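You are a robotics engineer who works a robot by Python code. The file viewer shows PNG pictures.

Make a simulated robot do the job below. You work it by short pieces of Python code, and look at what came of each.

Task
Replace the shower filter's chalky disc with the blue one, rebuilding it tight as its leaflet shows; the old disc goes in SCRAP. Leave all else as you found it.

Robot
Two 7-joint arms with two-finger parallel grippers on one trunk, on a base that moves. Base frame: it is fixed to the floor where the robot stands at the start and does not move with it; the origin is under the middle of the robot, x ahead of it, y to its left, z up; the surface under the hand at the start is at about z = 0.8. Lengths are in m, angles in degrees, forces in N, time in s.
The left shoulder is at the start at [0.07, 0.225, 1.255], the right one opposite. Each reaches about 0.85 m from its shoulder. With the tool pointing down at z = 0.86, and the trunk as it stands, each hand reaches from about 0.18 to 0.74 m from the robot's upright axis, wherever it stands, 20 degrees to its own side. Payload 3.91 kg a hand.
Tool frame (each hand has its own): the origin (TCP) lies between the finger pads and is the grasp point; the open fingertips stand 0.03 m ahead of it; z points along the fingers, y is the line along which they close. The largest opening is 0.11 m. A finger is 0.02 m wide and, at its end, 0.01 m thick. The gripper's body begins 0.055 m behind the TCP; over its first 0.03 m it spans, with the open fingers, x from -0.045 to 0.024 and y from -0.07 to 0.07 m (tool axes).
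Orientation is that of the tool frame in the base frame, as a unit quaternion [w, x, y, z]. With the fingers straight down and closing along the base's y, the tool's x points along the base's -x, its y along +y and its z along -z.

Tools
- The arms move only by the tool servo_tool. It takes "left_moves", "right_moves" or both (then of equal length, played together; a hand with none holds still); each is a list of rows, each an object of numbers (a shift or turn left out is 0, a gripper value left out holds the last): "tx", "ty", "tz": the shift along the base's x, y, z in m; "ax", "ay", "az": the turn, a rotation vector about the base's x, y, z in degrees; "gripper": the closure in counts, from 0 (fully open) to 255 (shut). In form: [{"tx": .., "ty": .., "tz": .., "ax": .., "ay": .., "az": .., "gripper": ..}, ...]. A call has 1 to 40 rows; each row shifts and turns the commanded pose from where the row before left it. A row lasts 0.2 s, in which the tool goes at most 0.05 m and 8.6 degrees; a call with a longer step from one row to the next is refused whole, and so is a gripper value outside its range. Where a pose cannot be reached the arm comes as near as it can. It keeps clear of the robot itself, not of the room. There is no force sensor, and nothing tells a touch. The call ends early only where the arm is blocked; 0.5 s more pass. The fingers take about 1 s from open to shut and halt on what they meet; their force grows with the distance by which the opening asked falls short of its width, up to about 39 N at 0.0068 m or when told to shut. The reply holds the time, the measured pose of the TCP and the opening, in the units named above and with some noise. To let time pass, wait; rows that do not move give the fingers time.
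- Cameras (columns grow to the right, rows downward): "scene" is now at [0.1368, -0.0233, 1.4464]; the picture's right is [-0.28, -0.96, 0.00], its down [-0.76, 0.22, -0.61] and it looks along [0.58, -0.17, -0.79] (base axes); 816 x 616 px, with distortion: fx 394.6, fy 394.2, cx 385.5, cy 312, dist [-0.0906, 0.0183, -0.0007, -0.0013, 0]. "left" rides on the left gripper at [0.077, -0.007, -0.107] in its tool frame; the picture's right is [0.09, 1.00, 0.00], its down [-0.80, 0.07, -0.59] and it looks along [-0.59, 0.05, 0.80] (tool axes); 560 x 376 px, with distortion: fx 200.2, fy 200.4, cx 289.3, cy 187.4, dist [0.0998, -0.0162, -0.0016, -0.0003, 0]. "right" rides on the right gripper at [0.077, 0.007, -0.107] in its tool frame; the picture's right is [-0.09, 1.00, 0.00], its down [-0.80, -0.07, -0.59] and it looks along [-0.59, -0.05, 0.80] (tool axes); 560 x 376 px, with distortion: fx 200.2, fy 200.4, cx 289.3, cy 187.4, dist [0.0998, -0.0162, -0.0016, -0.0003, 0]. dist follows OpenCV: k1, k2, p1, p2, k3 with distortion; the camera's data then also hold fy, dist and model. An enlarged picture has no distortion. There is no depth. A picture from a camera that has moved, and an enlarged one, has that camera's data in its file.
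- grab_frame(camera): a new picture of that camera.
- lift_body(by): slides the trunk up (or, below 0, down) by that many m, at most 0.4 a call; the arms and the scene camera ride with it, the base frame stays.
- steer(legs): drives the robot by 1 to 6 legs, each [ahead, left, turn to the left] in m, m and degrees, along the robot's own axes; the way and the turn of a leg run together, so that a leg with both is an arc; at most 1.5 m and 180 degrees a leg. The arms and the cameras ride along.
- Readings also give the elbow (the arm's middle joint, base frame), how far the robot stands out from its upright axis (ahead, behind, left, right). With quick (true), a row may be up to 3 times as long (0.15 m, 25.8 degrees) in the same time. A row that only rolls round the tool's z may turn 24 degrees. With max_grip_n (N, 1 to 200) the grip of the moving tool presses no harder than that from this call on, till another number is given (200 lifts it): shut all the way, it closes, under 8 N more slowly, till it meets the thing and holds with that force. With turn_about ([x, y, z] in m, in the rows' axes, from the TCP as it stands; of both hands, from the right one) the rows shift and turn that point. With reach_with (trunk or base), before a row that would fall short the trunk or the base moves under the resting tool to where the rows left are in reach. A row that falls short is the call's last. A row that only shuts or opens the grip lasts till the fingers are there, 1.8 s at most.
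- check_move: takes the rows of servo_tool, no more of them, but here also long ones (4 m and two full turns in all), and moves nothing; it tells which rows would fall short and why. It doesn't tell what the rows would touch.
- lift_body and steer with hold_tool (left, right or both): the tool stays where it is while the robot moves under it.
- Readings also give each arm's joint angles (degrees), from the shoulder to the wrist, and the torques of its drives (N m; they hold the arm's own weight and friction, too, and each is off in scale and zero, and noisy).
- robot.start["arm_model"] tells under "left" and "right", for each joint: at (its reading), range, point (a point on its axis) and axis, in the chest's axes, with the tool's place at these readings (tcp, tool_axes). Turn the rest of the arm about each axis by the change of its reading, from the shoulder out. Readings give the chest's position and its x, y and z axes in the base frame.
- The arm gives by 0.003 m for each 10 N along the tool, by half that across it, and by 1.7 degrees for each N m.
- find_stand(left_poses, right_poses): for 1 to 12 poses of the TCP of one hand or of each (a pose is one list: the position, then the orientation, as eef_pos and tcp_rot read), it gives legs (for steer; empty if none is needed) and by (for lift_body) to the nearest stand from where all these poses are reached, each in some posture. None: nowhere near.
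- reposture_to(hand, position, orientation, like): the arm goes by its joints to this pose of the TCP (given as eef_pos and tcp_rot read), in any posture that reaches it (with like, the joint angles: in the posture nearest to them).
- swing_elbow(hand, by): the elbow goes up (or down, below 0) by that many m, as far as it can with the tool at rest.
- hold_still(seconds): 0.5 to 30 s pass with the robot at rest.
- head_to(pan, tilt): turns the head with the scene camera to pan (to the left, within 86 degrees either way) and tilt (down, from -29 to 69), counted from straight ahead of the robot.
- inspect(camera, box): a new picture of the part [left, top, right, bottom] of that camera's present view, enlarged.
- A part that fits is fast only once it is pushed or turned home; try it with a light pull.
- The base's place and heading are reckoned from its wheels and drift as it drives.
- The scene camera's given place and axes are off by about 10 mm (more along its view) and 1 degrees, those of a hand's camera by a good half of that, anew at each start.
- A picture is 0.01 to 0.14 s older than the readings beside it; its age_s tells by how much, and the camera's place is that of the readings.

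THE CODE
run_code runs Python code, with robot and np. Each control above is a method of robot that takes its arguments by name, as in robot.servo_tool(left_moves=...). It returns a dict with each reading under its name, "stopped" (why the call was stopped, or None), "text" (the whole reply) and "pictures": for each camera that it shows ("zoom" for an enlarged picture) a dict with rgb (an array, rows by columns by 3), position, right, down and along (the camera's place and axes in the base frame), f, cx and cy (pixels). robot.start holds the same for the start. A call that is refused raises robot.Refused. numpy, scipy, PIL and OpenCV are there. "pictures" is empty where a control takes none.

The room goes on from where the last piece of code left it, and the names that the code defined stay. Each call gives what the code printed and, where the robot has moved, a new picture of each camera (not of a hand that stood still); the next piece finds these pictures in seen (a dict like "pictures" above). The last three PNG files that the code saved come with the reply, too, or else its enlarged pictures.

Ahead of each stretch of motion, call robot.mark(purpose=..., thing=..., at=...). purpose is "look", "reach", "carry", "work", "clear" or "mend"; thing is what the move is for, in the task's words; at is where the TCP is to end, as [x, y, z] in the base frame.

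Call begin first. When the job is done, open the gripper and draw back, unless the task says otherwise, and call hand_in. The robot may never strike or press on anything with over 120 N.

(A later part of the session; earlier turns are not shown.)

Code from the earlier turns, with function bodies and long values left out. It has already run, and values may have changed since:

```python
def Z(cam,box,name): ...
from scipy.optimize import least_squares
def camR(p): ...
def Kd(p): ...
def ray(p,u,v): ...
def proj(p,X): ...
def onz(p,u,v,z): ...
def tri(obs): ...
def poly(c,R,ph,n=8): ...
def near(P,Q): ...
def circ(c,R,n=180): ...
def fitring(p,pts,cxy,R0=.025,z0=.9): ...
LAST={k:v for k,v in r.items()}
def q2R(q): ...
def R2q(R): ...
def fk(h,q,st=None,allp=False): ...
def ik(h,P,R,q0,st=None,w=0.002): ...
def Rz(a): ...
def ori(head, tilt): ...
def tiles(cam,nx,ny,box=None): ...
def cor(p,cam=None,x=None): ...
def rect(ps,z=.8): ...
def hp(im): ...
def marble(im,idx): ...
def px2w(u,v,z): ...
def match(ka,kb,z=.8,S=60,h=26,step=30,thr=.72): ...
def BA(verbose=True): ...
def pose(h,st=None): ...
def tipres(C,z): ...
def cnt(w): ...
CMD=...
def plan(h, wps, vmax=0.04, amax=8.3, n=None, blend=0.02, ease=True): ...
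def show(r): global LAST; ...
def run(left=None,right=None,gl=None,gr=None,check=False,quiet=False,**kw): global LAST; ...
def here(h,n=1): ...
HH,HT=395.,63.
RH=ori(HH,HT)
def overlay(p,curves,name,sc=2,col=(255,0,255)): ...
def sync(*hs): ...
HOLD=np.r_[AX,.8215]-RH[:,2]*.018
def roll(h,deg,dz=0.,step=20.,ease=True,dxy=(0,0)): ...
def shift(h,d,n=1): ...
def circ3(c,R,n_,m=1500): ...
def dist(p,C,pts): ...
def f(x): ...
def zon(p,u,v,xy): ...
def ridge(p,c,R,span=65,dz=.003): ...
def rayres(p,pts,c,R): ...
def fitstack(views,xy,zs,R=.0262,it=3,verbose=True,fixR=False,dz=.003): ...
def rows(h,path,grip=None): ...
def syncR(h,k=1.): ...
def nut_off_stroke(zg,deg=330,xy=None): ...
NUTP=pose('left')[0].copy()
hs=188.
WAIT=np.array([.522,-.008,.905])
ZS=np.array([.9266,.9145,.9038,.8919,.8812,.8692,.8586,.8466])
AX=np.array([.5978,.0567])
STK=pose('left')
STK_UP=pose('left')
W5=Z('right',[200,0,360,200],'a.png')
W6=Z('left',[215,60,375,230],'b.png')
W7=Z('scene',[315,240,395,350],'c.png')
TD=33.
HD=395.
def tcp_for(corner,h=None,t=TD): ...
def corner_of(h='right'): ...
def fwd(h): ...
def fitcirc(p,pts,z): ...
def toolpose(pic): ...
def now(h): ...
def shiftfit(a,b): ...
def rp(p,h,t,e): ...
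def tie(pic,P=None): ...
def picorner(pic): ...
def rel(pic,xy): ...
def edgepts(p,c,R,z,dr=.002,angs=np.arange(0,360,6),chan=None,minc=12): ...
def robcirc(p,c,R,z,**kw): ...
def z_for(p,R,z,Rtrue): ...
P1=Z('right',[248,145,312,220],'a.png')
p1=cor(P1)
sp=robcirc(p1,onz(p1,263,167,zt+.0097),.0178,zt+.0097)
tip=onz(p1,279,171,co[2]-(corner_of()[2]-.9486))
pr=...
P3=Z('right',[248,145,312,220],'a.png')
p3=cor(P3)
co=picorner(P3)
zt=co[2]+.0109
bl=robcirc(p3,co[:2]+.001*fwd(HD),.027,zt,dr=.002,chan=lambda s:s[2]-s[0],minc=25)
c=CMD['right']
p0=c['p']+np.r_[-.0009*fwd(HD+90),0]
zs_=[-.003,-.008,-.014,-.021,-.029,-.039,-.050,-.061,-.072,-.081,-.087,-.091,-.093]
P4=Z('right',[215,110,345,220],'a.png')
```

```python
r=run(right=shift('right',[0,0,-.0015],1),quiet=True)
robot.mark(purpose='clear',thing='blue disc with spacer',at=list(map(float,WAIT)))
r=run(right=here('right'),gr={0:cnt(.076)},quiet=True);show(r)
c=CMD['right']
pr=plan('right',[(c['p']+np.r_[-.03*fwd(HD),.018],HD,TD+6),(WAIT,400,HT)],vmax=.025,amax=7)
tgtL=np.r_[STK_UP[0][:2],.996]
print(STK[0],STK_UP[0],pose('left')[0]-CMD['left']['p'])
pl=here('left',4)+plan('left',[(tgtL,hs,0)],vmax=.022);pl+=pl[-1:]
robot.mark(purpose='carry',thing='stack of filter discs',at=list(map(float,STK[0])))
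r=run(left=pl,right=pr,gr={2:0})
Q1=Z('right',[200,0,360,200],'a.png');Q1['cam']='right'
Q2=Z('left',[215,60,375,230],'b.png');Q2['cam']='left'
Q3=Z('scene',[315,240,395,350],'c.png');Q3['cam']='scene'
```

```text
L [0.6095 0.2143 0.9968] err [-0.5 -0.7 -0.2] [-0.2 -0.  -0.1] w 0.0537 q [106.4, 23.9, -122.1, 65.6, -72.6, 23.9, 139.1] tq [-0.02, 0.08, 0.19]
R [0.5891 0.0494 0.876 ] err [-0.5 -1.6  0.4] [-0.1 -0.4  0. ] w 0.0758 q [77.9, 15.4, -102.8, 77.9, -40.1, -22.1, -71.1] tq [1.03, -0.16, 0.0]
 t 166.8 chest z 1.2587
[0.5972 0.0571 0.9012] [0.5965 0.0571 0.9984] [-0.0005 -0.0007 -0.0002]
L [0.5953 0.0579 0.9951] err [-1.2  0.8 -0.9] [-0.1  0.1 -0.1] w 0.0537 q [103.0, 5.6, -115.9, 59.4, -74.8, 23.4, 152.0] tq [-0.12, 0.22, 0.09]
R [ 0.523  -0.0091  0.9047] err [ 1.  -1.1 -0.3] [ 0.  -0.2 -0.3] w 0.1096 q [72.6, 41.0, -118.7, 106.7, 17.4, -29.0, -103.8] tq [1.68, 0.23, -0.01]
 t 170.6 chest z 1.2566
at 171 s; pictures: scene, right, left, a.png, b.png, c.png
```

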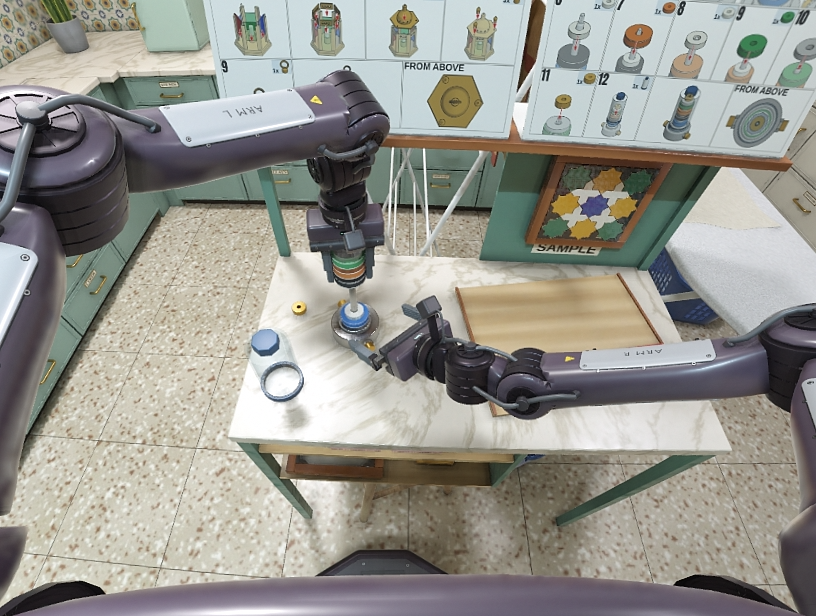

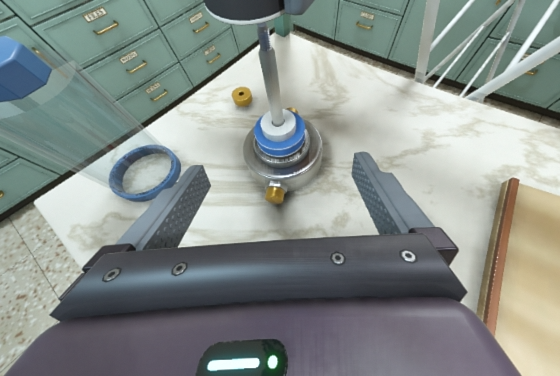

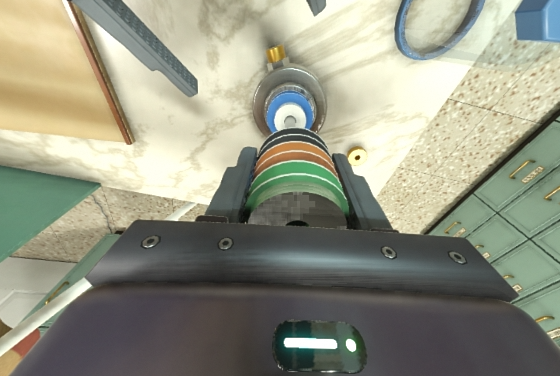

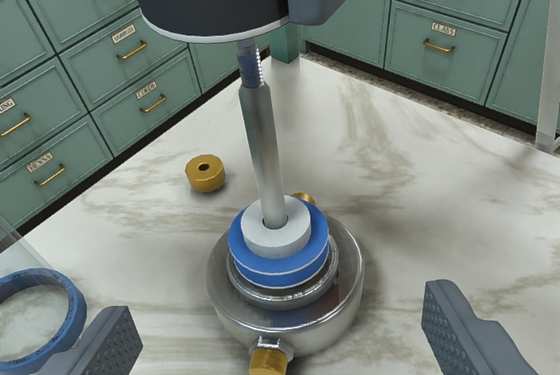

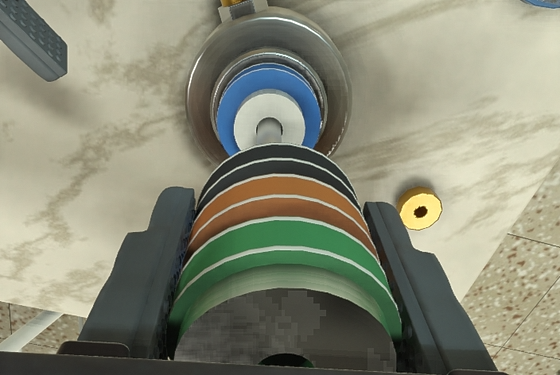

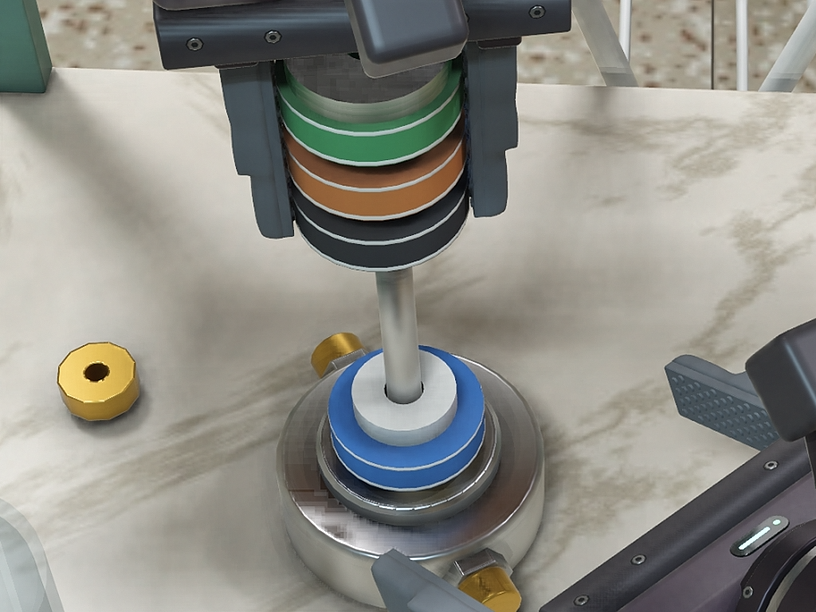

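```python
def relfit(views,ztcp,verbose=True):
    up0=np.array([.597,.0565,ztcp-.9012]);lo0=np.array([.5975,.0565,0.])
    zu=ZS[:6];zl=ZS[6:]
    x=np.r_[up0,lo0,np.zeros(3*len(views))]
    for it in range(3):
        obs=[]
        for k,p in enumerate(views):
            o=x[6+3*k:9+3*k]
            for g,zz in((0,zu),(1,zl)):
                for z in zz:
                    pts=ridge(p,x[3*g:3*g+3]+o+[0,0,z],.0271,span=55,dz=.004)
                    if len(pts)>5: obs.append((k,g,z,[ray(p,u,v) for u,v in pts]))
        def f(y):
            out=[y[6:]/.0015]
            for k,g,z,rs in obs:
                c=y[3*g:3*g+3]+y[6+3*k:9+3*k]+[0,0,z];O=np.array([q[0] for q in rs]);D=np.array([q[1] for q in rs])
                X=O+D*((c[2]-O[:,2])/D[:,2])[:,None];e=X[:,:2]-c[:2];n=np.linalg.norm(e,axis=1)
                out.append((n-.0271)/np.sqrt(1+((e*D[:,:2]).sum(1)/n/D[:,2])**2)/.0002)
            out.append([(y[5]-0)/.001,(y[2]-y[5]-up0[2])/.001])
            return np.concatenate(out)
        s=least_squares(f,x,x_scale=.001,loss='soft_l1');x=s.x
    print('upper',x[:3],'lower',x[3:6],'lower-upper mm',((x[3:5]-x[:2])*1000).round(1),'n',[[sum(len(o[3]) for o in obs if o[0]==k and o[1]==g) for g in(0,1)] for k in range(len(views))],np.median(np.abs(s.fun)).round(2))
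    return x
relfit([cor(W5),cor(W6),cor(W7)],.9984);relfit([cor(Q1),cor(Q2),cor(Q3)],.9951)
relfit([cor(W5),cor(W7)],.9984);relfit([cor(Q1),cor(Q3)],.9951)
for pic,c0 in((W6,(271.5,122.5)),(Q2,(269.5,124))):
    q=cor(pic);p,R=toolpose(pic);z=p[2]-((.9984 if pic is W6 else .9951)-.8688)
    sp=robcirc(q,onz(q,*c0,z),.018,z,dr=.002,angs=np.arange(80,300,5));print('spacer rel tool',((sp[0]-(p+R[:,2]*.01)[:2])*1000).round(1),sp[1:])
```

```text
upper [0.5961 0.0569 0.098 ] lower [0.5967 0.0563 0.0001] lower-upper mm [ 0.6 -0.6] n [[20, 43], [160, 22], [155, 53]] 0.23
upper [0.5961 0.0578 0.0947] lower [0.5983 0.0559 0.    ] lower-upper mm [ 2.2 -1.9] n [[21, 53], [99, 7], [160, 54]] 0.36
upper [0.5964 0.057  0.0986] lower [0.5973 0.0566 0.0003] lower-upper mm [ 0.8 -0.4] n [[20, 43], [156, 53]] 0.23
upper [0.5948 0.0579 0.0953] lower [0.5971 0.0559 0.0004] lower-upper mm [ 2.3 -1.9] n [[21, 53], [160, 54]] 0.22
spacer rel tool [ 1.7 -1. ] (np.float64(0.017849891258150997), 44, 44)
spacer rel tool [ 3.1 -2.1] (np.float64(0.017937241736482826), 41, 44)
at 171 s; pictures: none, as the robot has not moved
```

```python
c=CMD['left'];p0=c['p']+[.0018,-.0016,0]
r=run(left=[(p0+[0,0,z],hs,0) for z in(-.003,-.009,-.015,-.021,-.021)])
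Q4=Z('right',[200,0,360,200],'a.png');Q4['cam']='right'
Q5=Z('left',[215,60,375,230],'b.png');Q5['cam']='left'
Q6=Z('scene',[315,240,395,350],'c.png');Q6['cam']='scene'
x=relfit([cor(Q4),cor(Q6)],pose('left')[0][2]);x=relfit([cor(Q4),cor(Q5),cor(Q6)],pose('left')[0][2])
```

```text
L [0.5972 0.0563 0.9736] err [-1.1  0.8 -1.4] [-0.1  0.1 -0.1] w 0.0537 q [100.5, 4.7, -116.5, 57.6, -73.3, 22.3, 151.7] tq [0.04, 0.09, 0.14]
R [ 0.523  -0.0095  0.9046] err [ 1.  -1.5 -0.4] [ 0.  -0.2 -0.3] w 0.1096 q [72.6, 41.0, -118.7, 106.7, 17.4, -29.0, -103.8] tq [1.6, 0.3, -0.06]
 t 171.7 chest z 1.2566
upper [0.5965 0.0558 0.074 ] lower [0.5965 0.0557 0.0006] lower-upper mm [-0.1 -0.1] n [[50, 54], [162, 54]] 0.25
upper [0.5972 0.0561 0.0737] lower [0.597  0.0559 0.0005] lower-upper mm [-0.2 -0.2] n [[50, 54], [156, 28], [162, 54]] 0.26
at 172 s; pictures: scene, left, a.png, b.png, c.png
```

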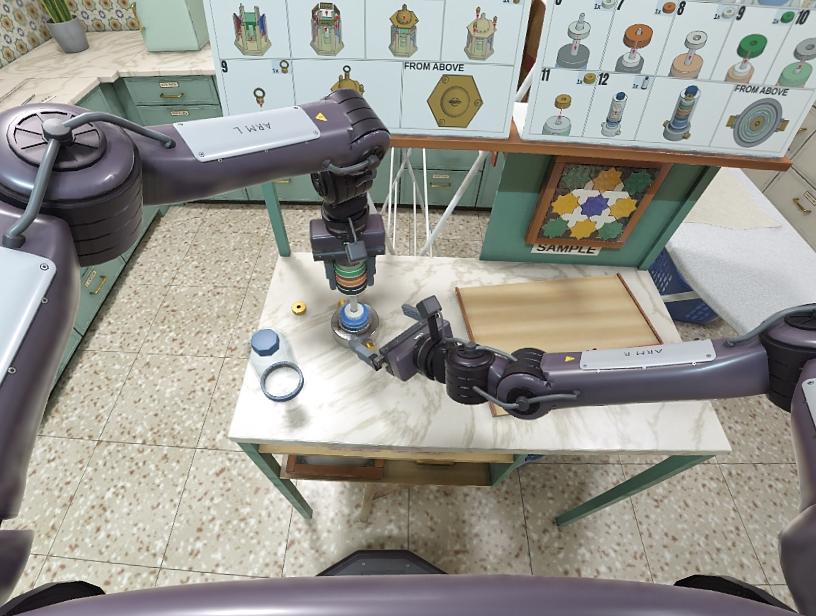

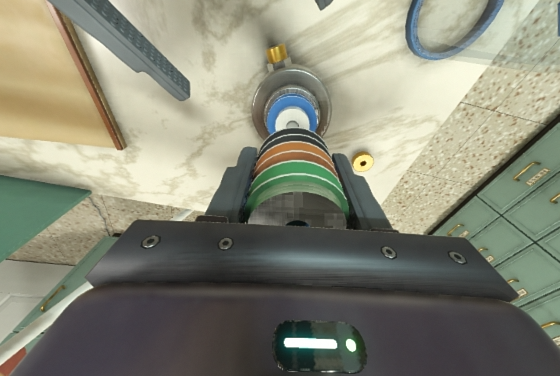

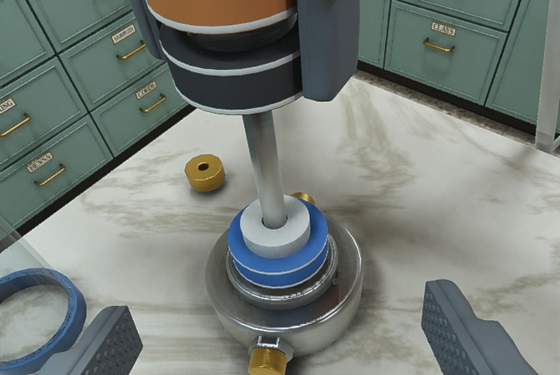

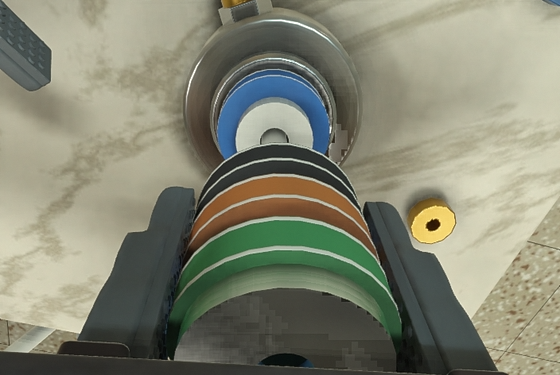

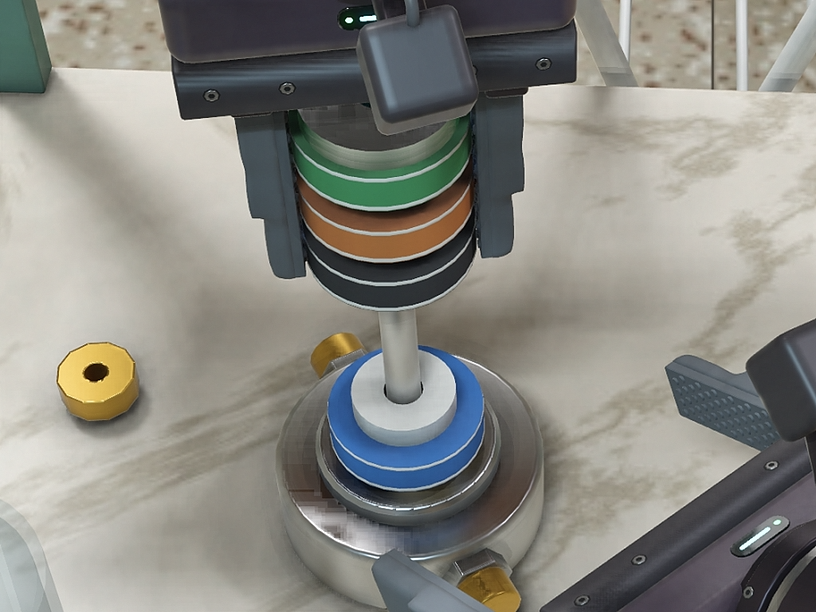

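```python
c=CMD['left'];p0=c['p'].copy()
r=run(left=[(p0+[0,0,-z],hs,0) for z in np.r_[.003,np.arange(.008,.039,.005)]]);print(LAST['left_joint torques'])
Q7=Z('right',[200,0,360,200],'a.png');Q7['cam']='right'
Q8=Z('scene',[315,240,395,350],'c.png');Q8['cam']='scene'
x=relfit([cor(Q7),cor(Q8)],pose('left')[0][2])
```

```text
L [0.598  0.0565 0.9352] err [-0.3  1.  -1.8] [ 0.   0.  -0.1] w 0.0537 q [96.1, 3.8, -117.4, 55.1, -70.5, 20.1, 151.3] tq [0.08, 0.11, 0.17]
R [ 0.5228 -0.0094  0.9048] err [ 0.8 -1.4 -0.2] [-0.1 -0.3 -0.3] w 0.1096 q [72.6, 41.0, -118.7, 106.7, 17.4, -29.0, -103.7] tq [1.63, 0.33, 0.04]
 t 173.7 chest z 1.2566
[19.08, 2.82, 7.84, -1.72, 0.08, 0.11, 0.17]
upper [0.5972 0.0558 0.0363] lower [0.5963 0.0555 0.001 ] lower-upper mm [-0.9 -0.3] n [[128, 53], [160, 54]] 0.27
at 174 s; pictures: scene, left, a.png, c.png
```

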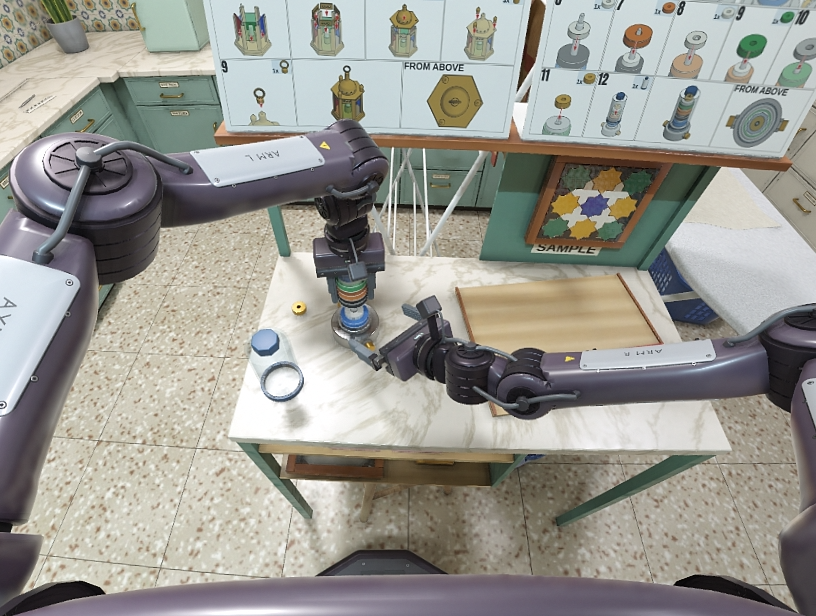

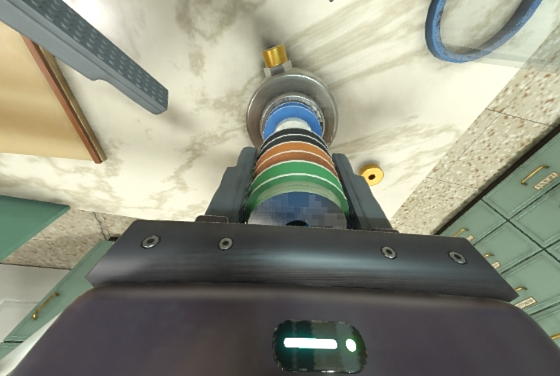

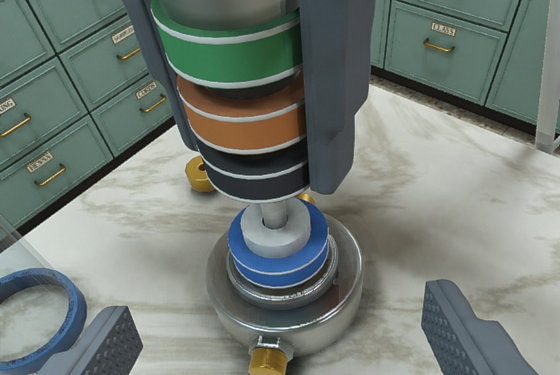

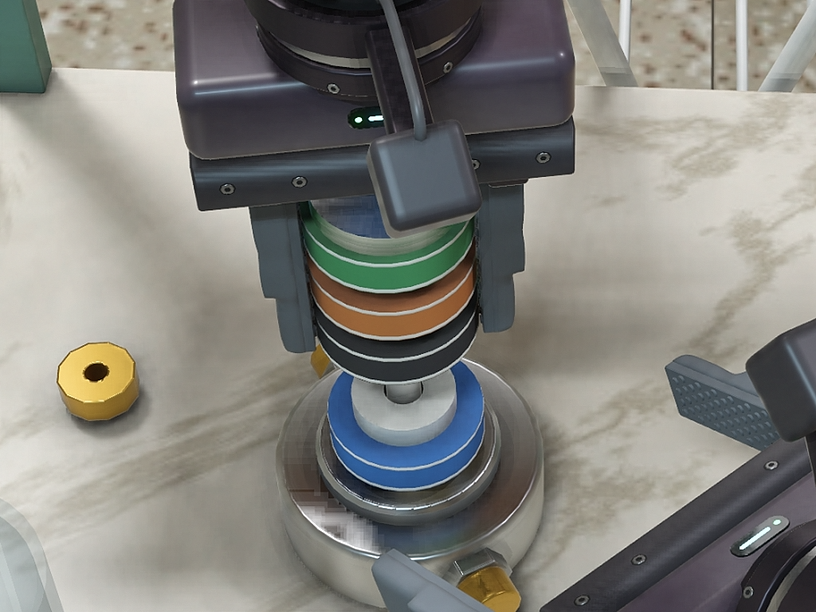

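```python
c=CMD['left'];p0=c['p']+[-.0006,-.0002,0]
r=run(left=[(p0+[0,0,-z],hs,0) for z in (.003,.008,.013,.018,.023,.028,.032,.0352,.0352)]);print(LAST['left_joint torques'])
Q9=Z('right',[200,0,360,200],'a.png');Q9['cam']='right'
Q10=Z('scene',[315,260,395,350],'c.png');Q10['cam']='scene'
x=fitstack([cor(Q9),cor(Q10)],AX,ZS,R=.0271,fixR=True);print(np.diff(x[3:]))
```

```text
L [0.597  0.0565 0.9013] err [-0.7  1.2 -0.5] [-0.1  0.1  0. ] w 0.0537 q [92.9, 2.2, -120.3, 52.5, -66.7, 20.1, 151.7] tq [0.19, 0.11, 0.1]
R [ 0.5229 -0.0093  0.9047] err [ 0.9 -1.3 -0.3] [ 0.  -0.2 -0.3] w 0.1096 q [72.6, 41.0, -118.7, 106.7, 17.4, -29.0, -103.8] tq [1.67, 0.28, -0.03]
 t 175.5 chest z 1.2568
[19.31, 1.53, 7.41, -1.51, 0.19, 0.11, 0.1]
xy [0.5996 0.0565] R 0.0271 z [0.927  0.915  0.904  0.8919 0.8809 0.8689 0.8563 0.8442] n [167, 214] med 0.39
[-0.0121 -0.011  -0.0121 -0.011  -0.012  -0.0126 -0.0121]
at 176 s; pictures: scene, left, a.png, c.png
```

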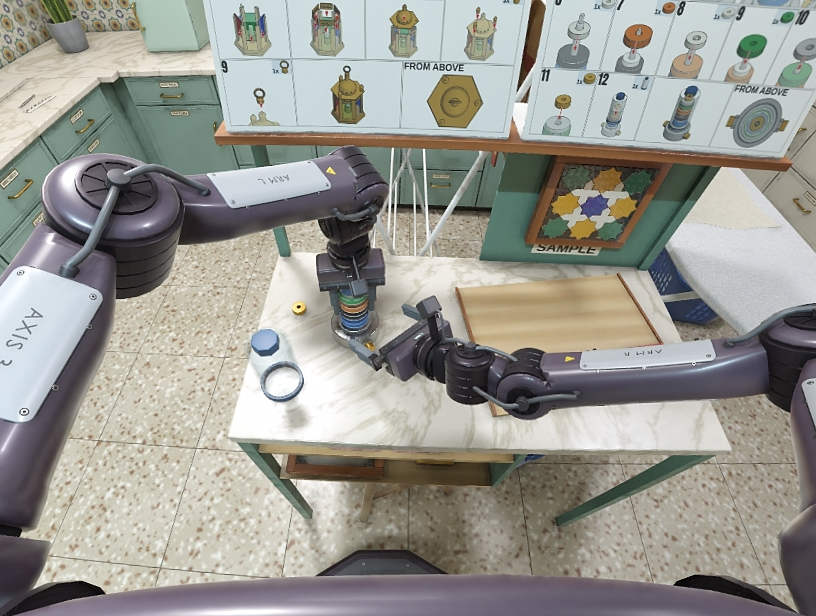

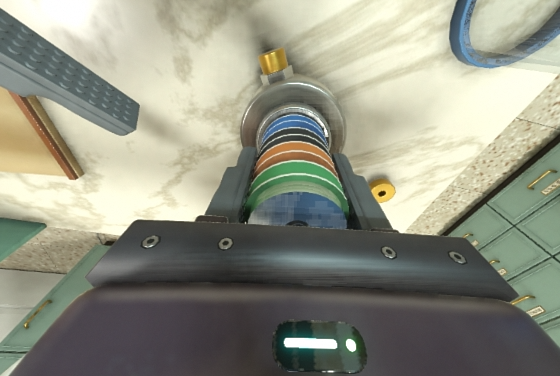

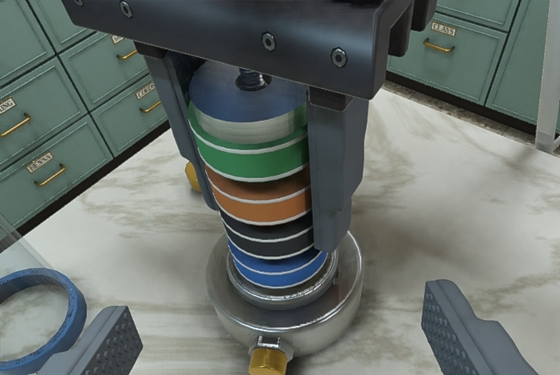

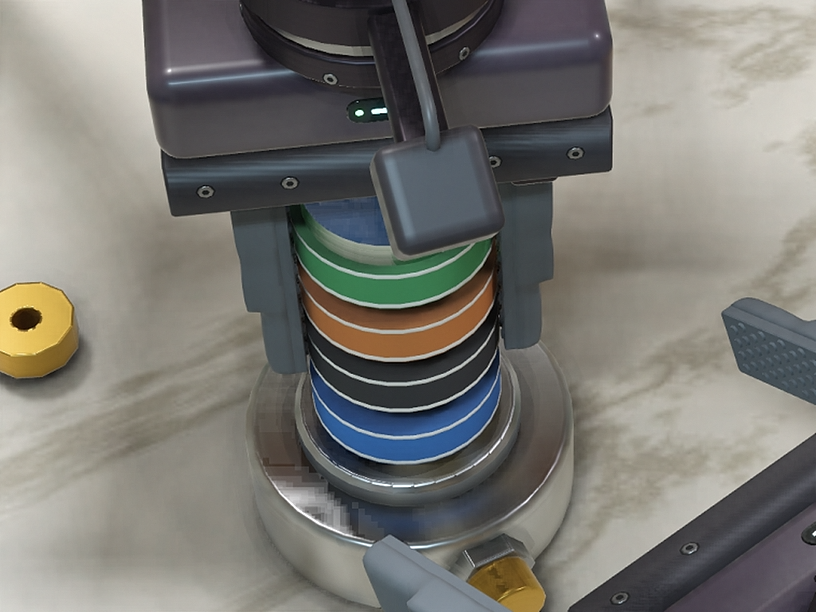

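```python
r=run(left=shift('left',[0,0,-.0022],1),quiet=True)
robot.mark(purpose='clear',thing='stack of filter discs',at=[float(AX[0]),float(AX[1]),.99])
r=run(left=here('left'),gl={0:cnt(.072)},quiet=True);show(r)
Q11=Z('right',[200,0,360,200],'a.png');Q11['cam']='right'
Q12=Z('scene',[315,260,395,350],'c.png');Q12['cam']='scene'
x=fitstack([cor(Q11),cor(Q12)],AX,ZS,R=.0271,fixR=True);print(np.diff(x[3:]))
c=CMD['left'];hn=196.
pl=plan('left',[(np.r_[c['p'][:2],.998],hs,0),(np.r_[NUTP[:2],.985],hn,0),(np.r_[NUTP[:2],.852],hn,0)],vmax=.03,blend=.012);pl+=pl[-1:]
pr=here('right',7)+plan('right',[(HOLD-RH[:,2]*.06,HH,HT)],vmax=.02)
run(left=pl,right=pr,check=True)
robot.mark(purpose='reach',thing='brass nut',at=[float(NUTP[0]),float(NUTP[1]),.8305])
r=run(left=pl,right=pr,gl={7:cnt(.046)})
X1_=Z('left',[255,115,335,195],'b.png');X1_['cam']='left'
X2_=Z('scene',[315,260,395,350],'c.png');X2_['cam']='scene'
X3_=Z('right',[190,20,380,230],'a.png');X3_['cam']='right'
```

```text
L [0.597  0.0563 0.8996] err [-0.7  1.   0. ] [-0.   0.1 -0.1] w 0.0716 q [92.7, 2.1, -120.3, 52.4, -66.6, 20.0, 151.7] tq [-0.02, 0.15, 0.11]
R [ 0.5227 -0.0093  0.9047] err [ 0.7 -1.3 -0.3] [ 0.  -0.2 -0.3] w 0.1096 q [72.6, 41.0, -118.7, 106.6, 17.4, -28.9, -103.8] tq [1.66, 0.38, -0.02]
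 t 176.9 chest z 1.2568
xy [0.5996 0.0564] R 0.0271 z [0.926  0.9139 0.903  0.8909 0.8801 0.868  0.8562 0.8441] n [200, 212] med 0.36
[-0.0121 -0.0108 -0.0121 -0.0109 -0.012  -0.0118 -0.0121]
14 every row is in reach
L [0.6469 0.1781 0.8533] err [-1.8  0.4  1.3] [-0.4  0.3 -0.4] w 0.0457 q [83.3, 3.2, -127.2, 27.5, -63.7, 29.3, 139.3] tq [-0.1, 0.24, 0.16]
R [0.5413 0.0162 0.8594] err [ 0.4 -0.1  2.5] [-0.1 -0.3 -0. ] w 0.1096 q [66.4, 30.9, -118.6, 94.8, 22.2, -32.5, -102.3] tq [1.58, 0.22, 0.0]
 t 181.2 chest z 1.2574
at 181 s; pictures: scene, right, left, b.png, c.png, a.png
```

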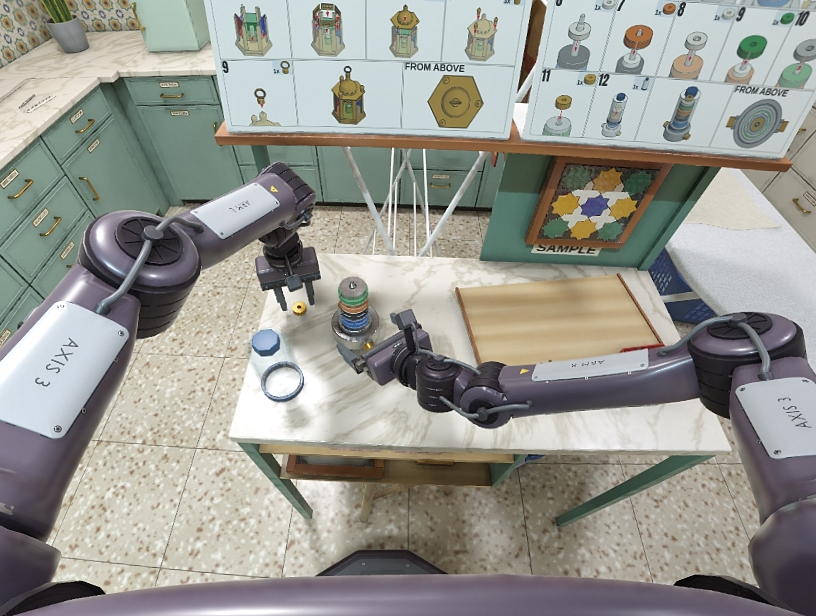

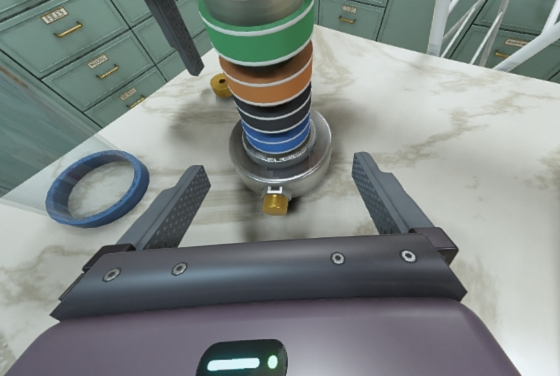

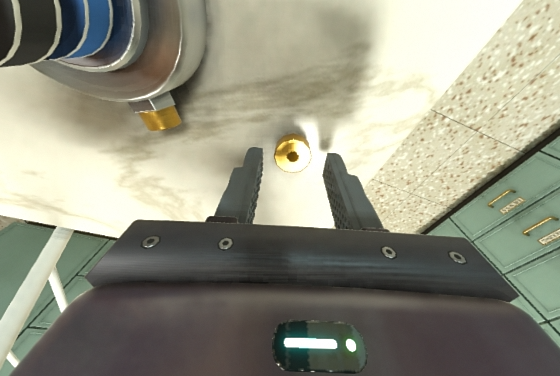

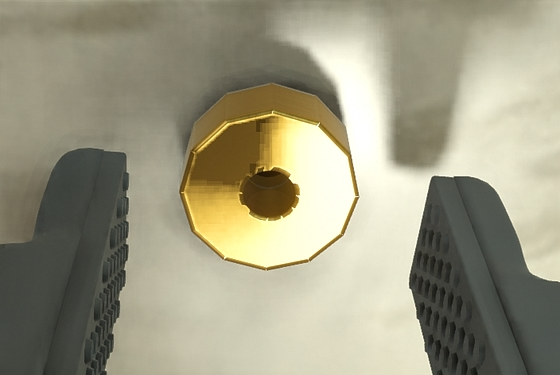

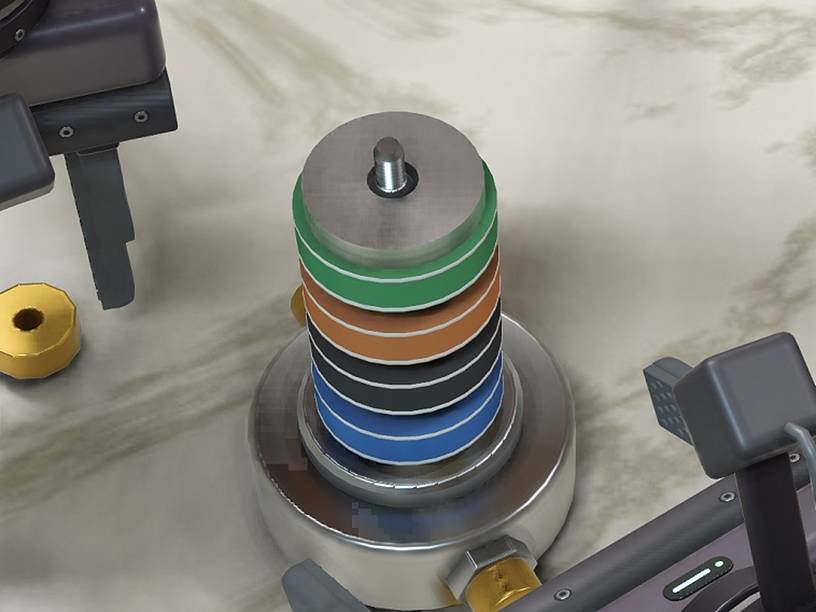

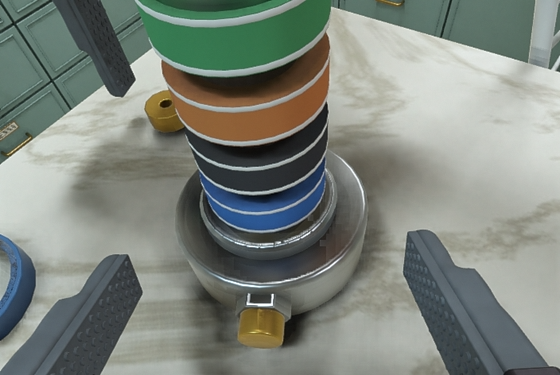

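```python
x1=cor(X1_);pt,Rt=toolpose(X1_)
nv=[(272,114),(319,124),(351,155),(358,197),(344,235),(309,262),(267,269),(225,260),(193,229),(181,192),(194,149),(227,122)]
for z in (.808,.810,.812):
    W=np.array([onz(x1,u,v,z) for u,v in nv]);cN=W.mean(0);d=W-cN;ang=np.degrees(np.arctan2(d[:,1],d[:,0]))
    print(z,cN,np.linalg.norm(d,axis=1).mean().round(5),((cN-(pt+Rt[:,2]*.03))*1000).round(1),np.degrees(np.angle(np.exp(1j*np.radians(ang)*12).mean()))/12)
print(pt,pose('left')[0])
X4=Z('scene',[331,265,377,303],'a.png');X4['cam']='scene'
X5=Z('left',[0,0,140,100],'b.png');X5['cam']='left'
x=fitstack([cor(X3_),cor(X2_)],AX,ZS,R=.0271,fixR=True);print(np.diff(x[3:]))
x=fitstack([cor(X5)],AX,ZS,R=.0271,fixR=True);print(np.diff(x[3:]))
```

```text
0.808 [0.6506 0.1788 0.808 ] 0.01514 [  3.3   0.3 -13.7] -11.008233519535962
0.81 [0.6496 0.1784 0.81  ] 0.01493 [  2.3  -0.1 -11.7] -11.008233519535935
0.812 [0.6486 0.178  0.812 ] 0.01472 [ 1.3 -0.5 -9.7] -11.008233519535962
[0.6474 0.1787 0.8516] [0.6469 0.1781 0.8533]
xy [0.5998 0.0565] R 0.0271 z [0.9259 0.9138 0.903  0.8909 0.8801 0.868  0.8564 0.8442] n [189, 216] med 0.46
[-0.0121 -0.0108 -0.0121 -0.0108 -0.012  -0.0117 -0.0121]
xy [0.5982 0.0568] R 0.0271 z [0.9266 0.9145 0.9038 0.8919 0.8806 0.8687 0.8582 0.8463] n [41] med 0.25
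[-0.0121 -0.0107 -0.0119 -0.0113 -0.0119 -0.0104 -0.0119]
at 181 s; pictures: a.png, b.png
```

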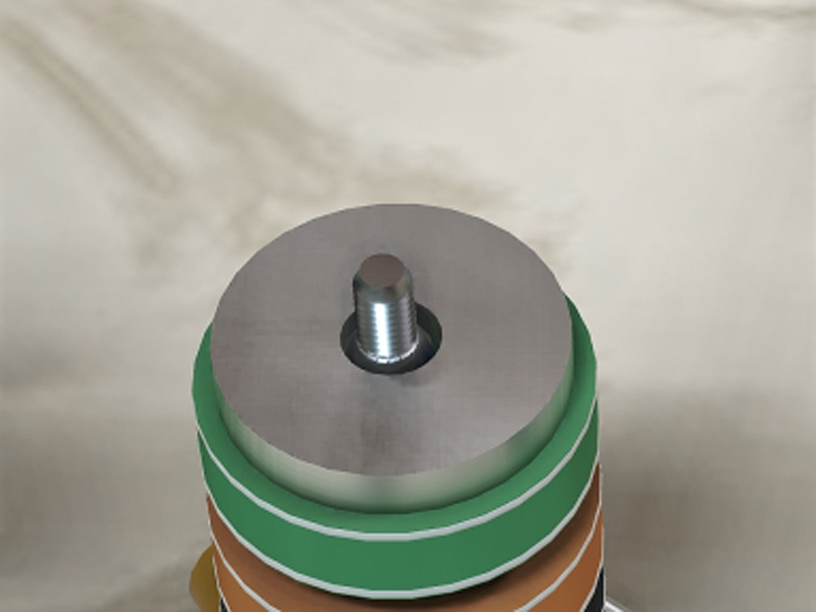

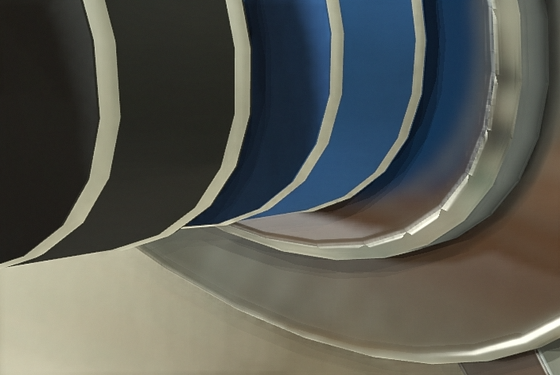

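```python
x=fitstack([cor(X3_)],AX,ZS,R=.0271,fixR=True);pt,Rt=toolpose(X3_);print('stack in right tool',Rt.T@(np.r_[x[:2],.8215+x[9]-.8586]-pt))
c=CMD['left'];hn=184.
pl=plan('left',[(c['p']+[.0021,0,-.0208],hn,0)],vmax=.008,amax=5,n=6)
pr=plan('right',[(HOLD-[0,0,.0012],HH,HT)],vmax=.016,n=6)
r=run(left=pl+pl[-1:],right=pr+pr[-1:])
X6=Z('left',[255,130,335,210],'b.png');X6['cam']='left'
X7=Z('right',[150,0,400,250],'a.png');X7['cam']='right'
x=fitstack([cor(X7)],AX,ZS,R=.0271,fixR=True);pt,Rt=toolpose(X7);print('stack in right tool',Rt.T@(np.r_[x[:2],.8215+x[9]-.8586]-pt))
```

```text
xy [0.5998 0.056 ] R 0.0271 z [0.9262 0.9141 0.9034 0.8913 0.8805 0.8686 0.8571 0.8451] n [196] med 0.25
stack in right tool [-0.003  -0.0005  0.0802]
L [0.6483 0.1771 0.8308] err [-2.5 -0.6 -0.4] [-0.5  0.1 -0.1] w 0.0457 q [80.8, 0.8, -133.2, 24.1, -59.0, 33.7, 130.6] tq [-0.07, 0.22, 0.12]
R [0.5848 0.0472 0.8285] err [0.1 0.2 0. ] [-0.1 -0.4 -0.2] w 0.1096 q [63.1, 21.4, -115.6, 78.9, 18.5, -27.3, -98.1] tq [1.61, 0.23, -0.07]
 t 183.0 chest z 1.2574
xy [0.5988 0.0553] R 0.0271 z [0.9277 0.9159 0.9054 0.8936 0.883  0.8712 0.8598 0.8479] n [156] med 0.24
stack in right tool [ 0.0009 -0.0008  0.0178]
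at 183 s; pictures: scene, right, left, b.png, a.png
```

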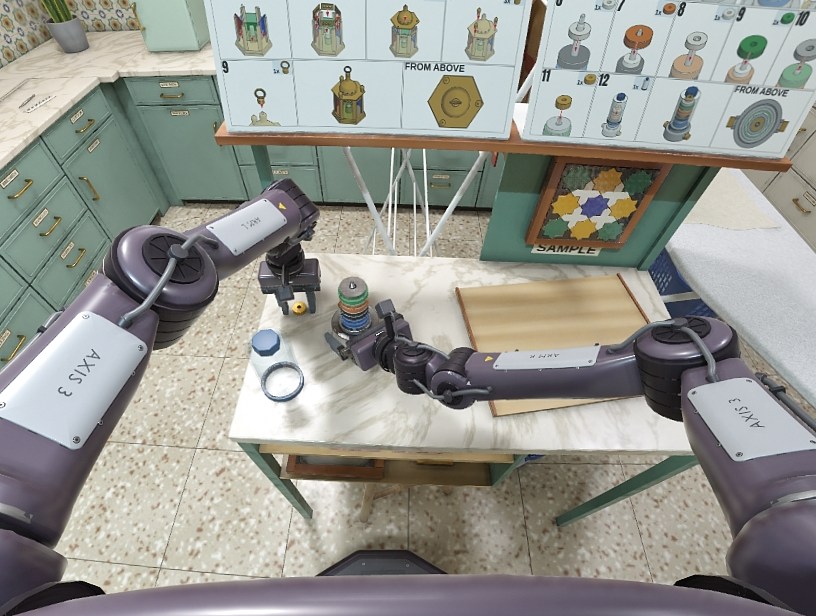

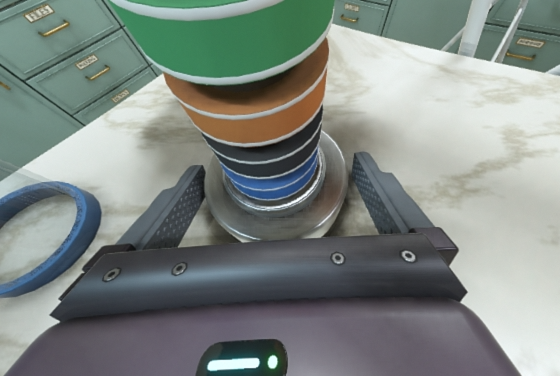

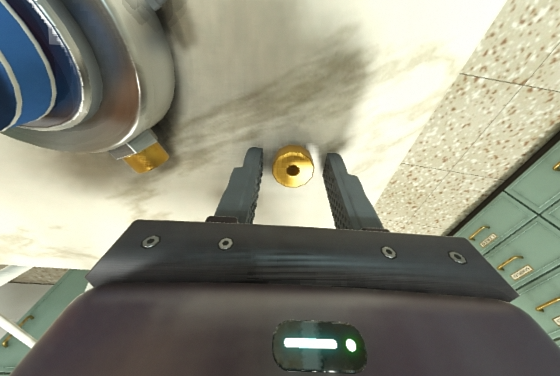

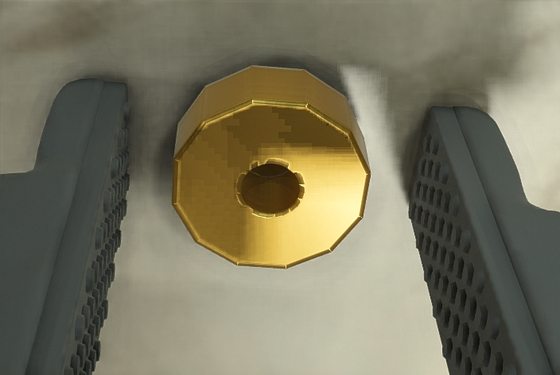

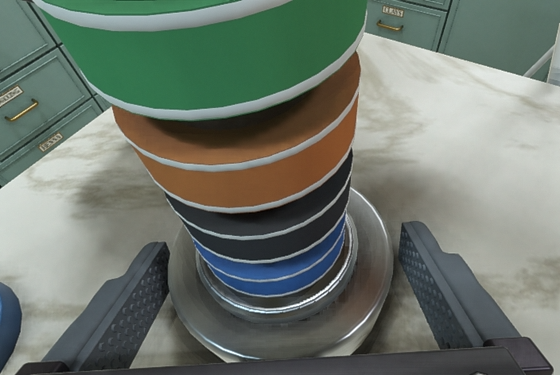

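```python
def in_tool_poly(pic,pts,Rtrue):
    q=cor(pic);pt,Rt=toolpose(pic)
    def at(zt):
        W=[]
        for u,v in pts:
            o,d=ray(q,u,v);o=Rt.T@(o-pt);d=Rt.T@d;W.append(o+d*(zt-o[2])/d[2])
        W=np.array(W);c=W.mean(0);return c,np.linalg.norm(W-c,axis=1).mean(),W
    z1,z2=.01,.03;r1,r2=at(z1)[1],at(z2)[1];zt=z1+(Rtrue-r1)*(z2-z1)/(r2-r1);c,R_,W=at(zt)
    n=len(pts);ph=np.degrees(np.angle(np.exp(1j*n*np.arctan2(W[:,1]-c[1],W[:,0]-c[0])).mean()))/n
    return c,ph
cT,ph=in_tool_poly(X6,[(253,102),(305,107),(348,133),(368,172),(361,215),(331,251),(287,267),(238,264),(197,241),(174,203),(177,160),(205,122)],.01493);print(cT,ph)
R=pose('left')[1];d=R@np.r_[cT[:2],0];d[2]=0;print(d)
dr=pose('right')[1]@np.array([0,-.0006,0])
r=run(left=shift('left',d,1)*3,right=shift('right',dr,1)*3,gl={2:255},gr={2:255},max_grip_n=200)
X8=Z('left',[255,130,335,210],'b.png');X8['cam']='left'
```

```text
[-0.0021 -0.001   0.0208] 14.603932017329326
[ 0.0022 -0.0009  0.    ]
L [0.6514 0.1766 0.831 ] err [-1.6 -0.2 -0.2] [-0.4  0.2  0. ] w 0.0269 q [79.8, -1.2, -136.5, 20.8, -58.2, 37.3, 131.2] tq [-0.2, 0.01, 0.1]
R [0.5855 0.0488 0.8291] err [1.1 1.3 0.6] [-0.1 -0.3 -0. ] w 0.0942 q [63.1, 21.3, -115.5, 78.9, 18.2, -27.4, -98.0] tq [1.57, 0.18, 0.07]
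 t 184.8 chest z 1.2574
at 185 s; pictures: scene, right, left, b.png
```

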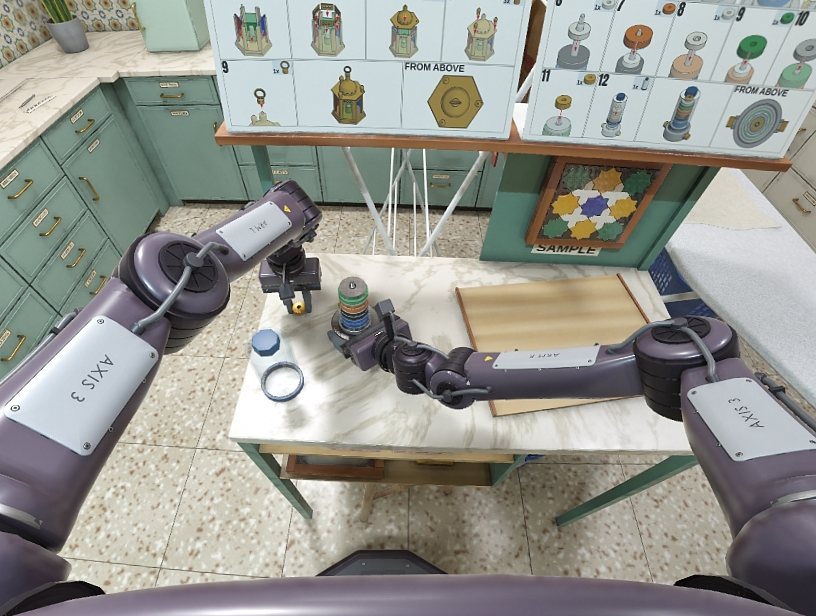

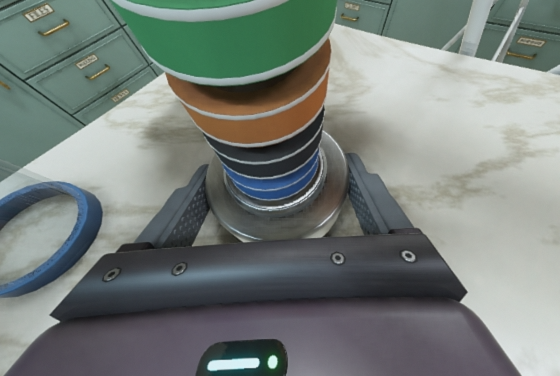

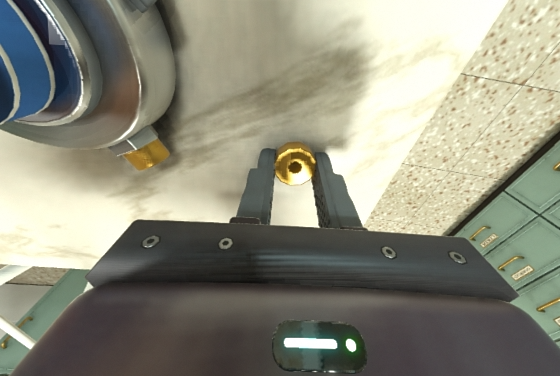

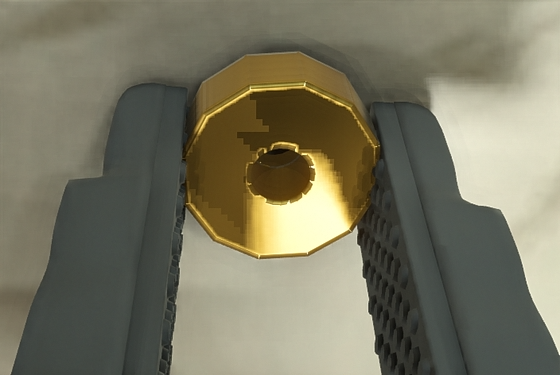

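```python
cT,ph=in_tool_poly(X8,[(252,86),(305,86),(352,108),(379,146),(378,191),(352,231),(309,256),(260,257),(215,239),(187,203),(184,157),(208,113)],.01493);print(cT,ph)
AX=np.array([.598,.0563]);c=CMD['left'];hn=190.
o=(ori(hn,0)@np.r_[cT[:2],0])[:2]
tgt=np.r_[AX-o+[.0012,0],.990]
pl=plan('left',[(np.r_[c['p'][:2]+[-.004,0],.999],186,0),(np.r_[tgt[:2],.999],hn,0),(tgt,hn,0)],vmax=.03,blend=.015);pl+=pl[-1:]
robot.mark(purpose='carry',thing='brass nut',at=[float(AX[0]),float(AX[1]),.979])
r=run(left=pl)
Y1=Z('left',[255,110,335,190],'a.png');Y1['cam']='left'
Y2=Z('scene',[331,260,377,298],'b.png');Y2['cam']='scene'
```

```text
[0.0018 0.0002 0.0185] 7.003089773822915
L [0.6023 0.0554 0.9882] err [ 1.3 -1.  -1.8] [-0.4  0.2  0.1] w 0.0269 q [101.8, 3.9, -116.6, 55.9, -74.5, 24.1, 152.7] tq [-0.15, 0.18, 0.11]
R [0.5855 0.0488 0.8292] err [1.1 1.3 0.7] [-0.1 -0.1 -0. ] w 0.0942 q [63.1, 21.3, -115.5, 78.9, 18.2, -27.4, -98.0] tq [1.53, 0.0, 0.02]
 t 188.1 chest z 1.2577
at 188 s; pictures: scene, left, a.png, b.png
```

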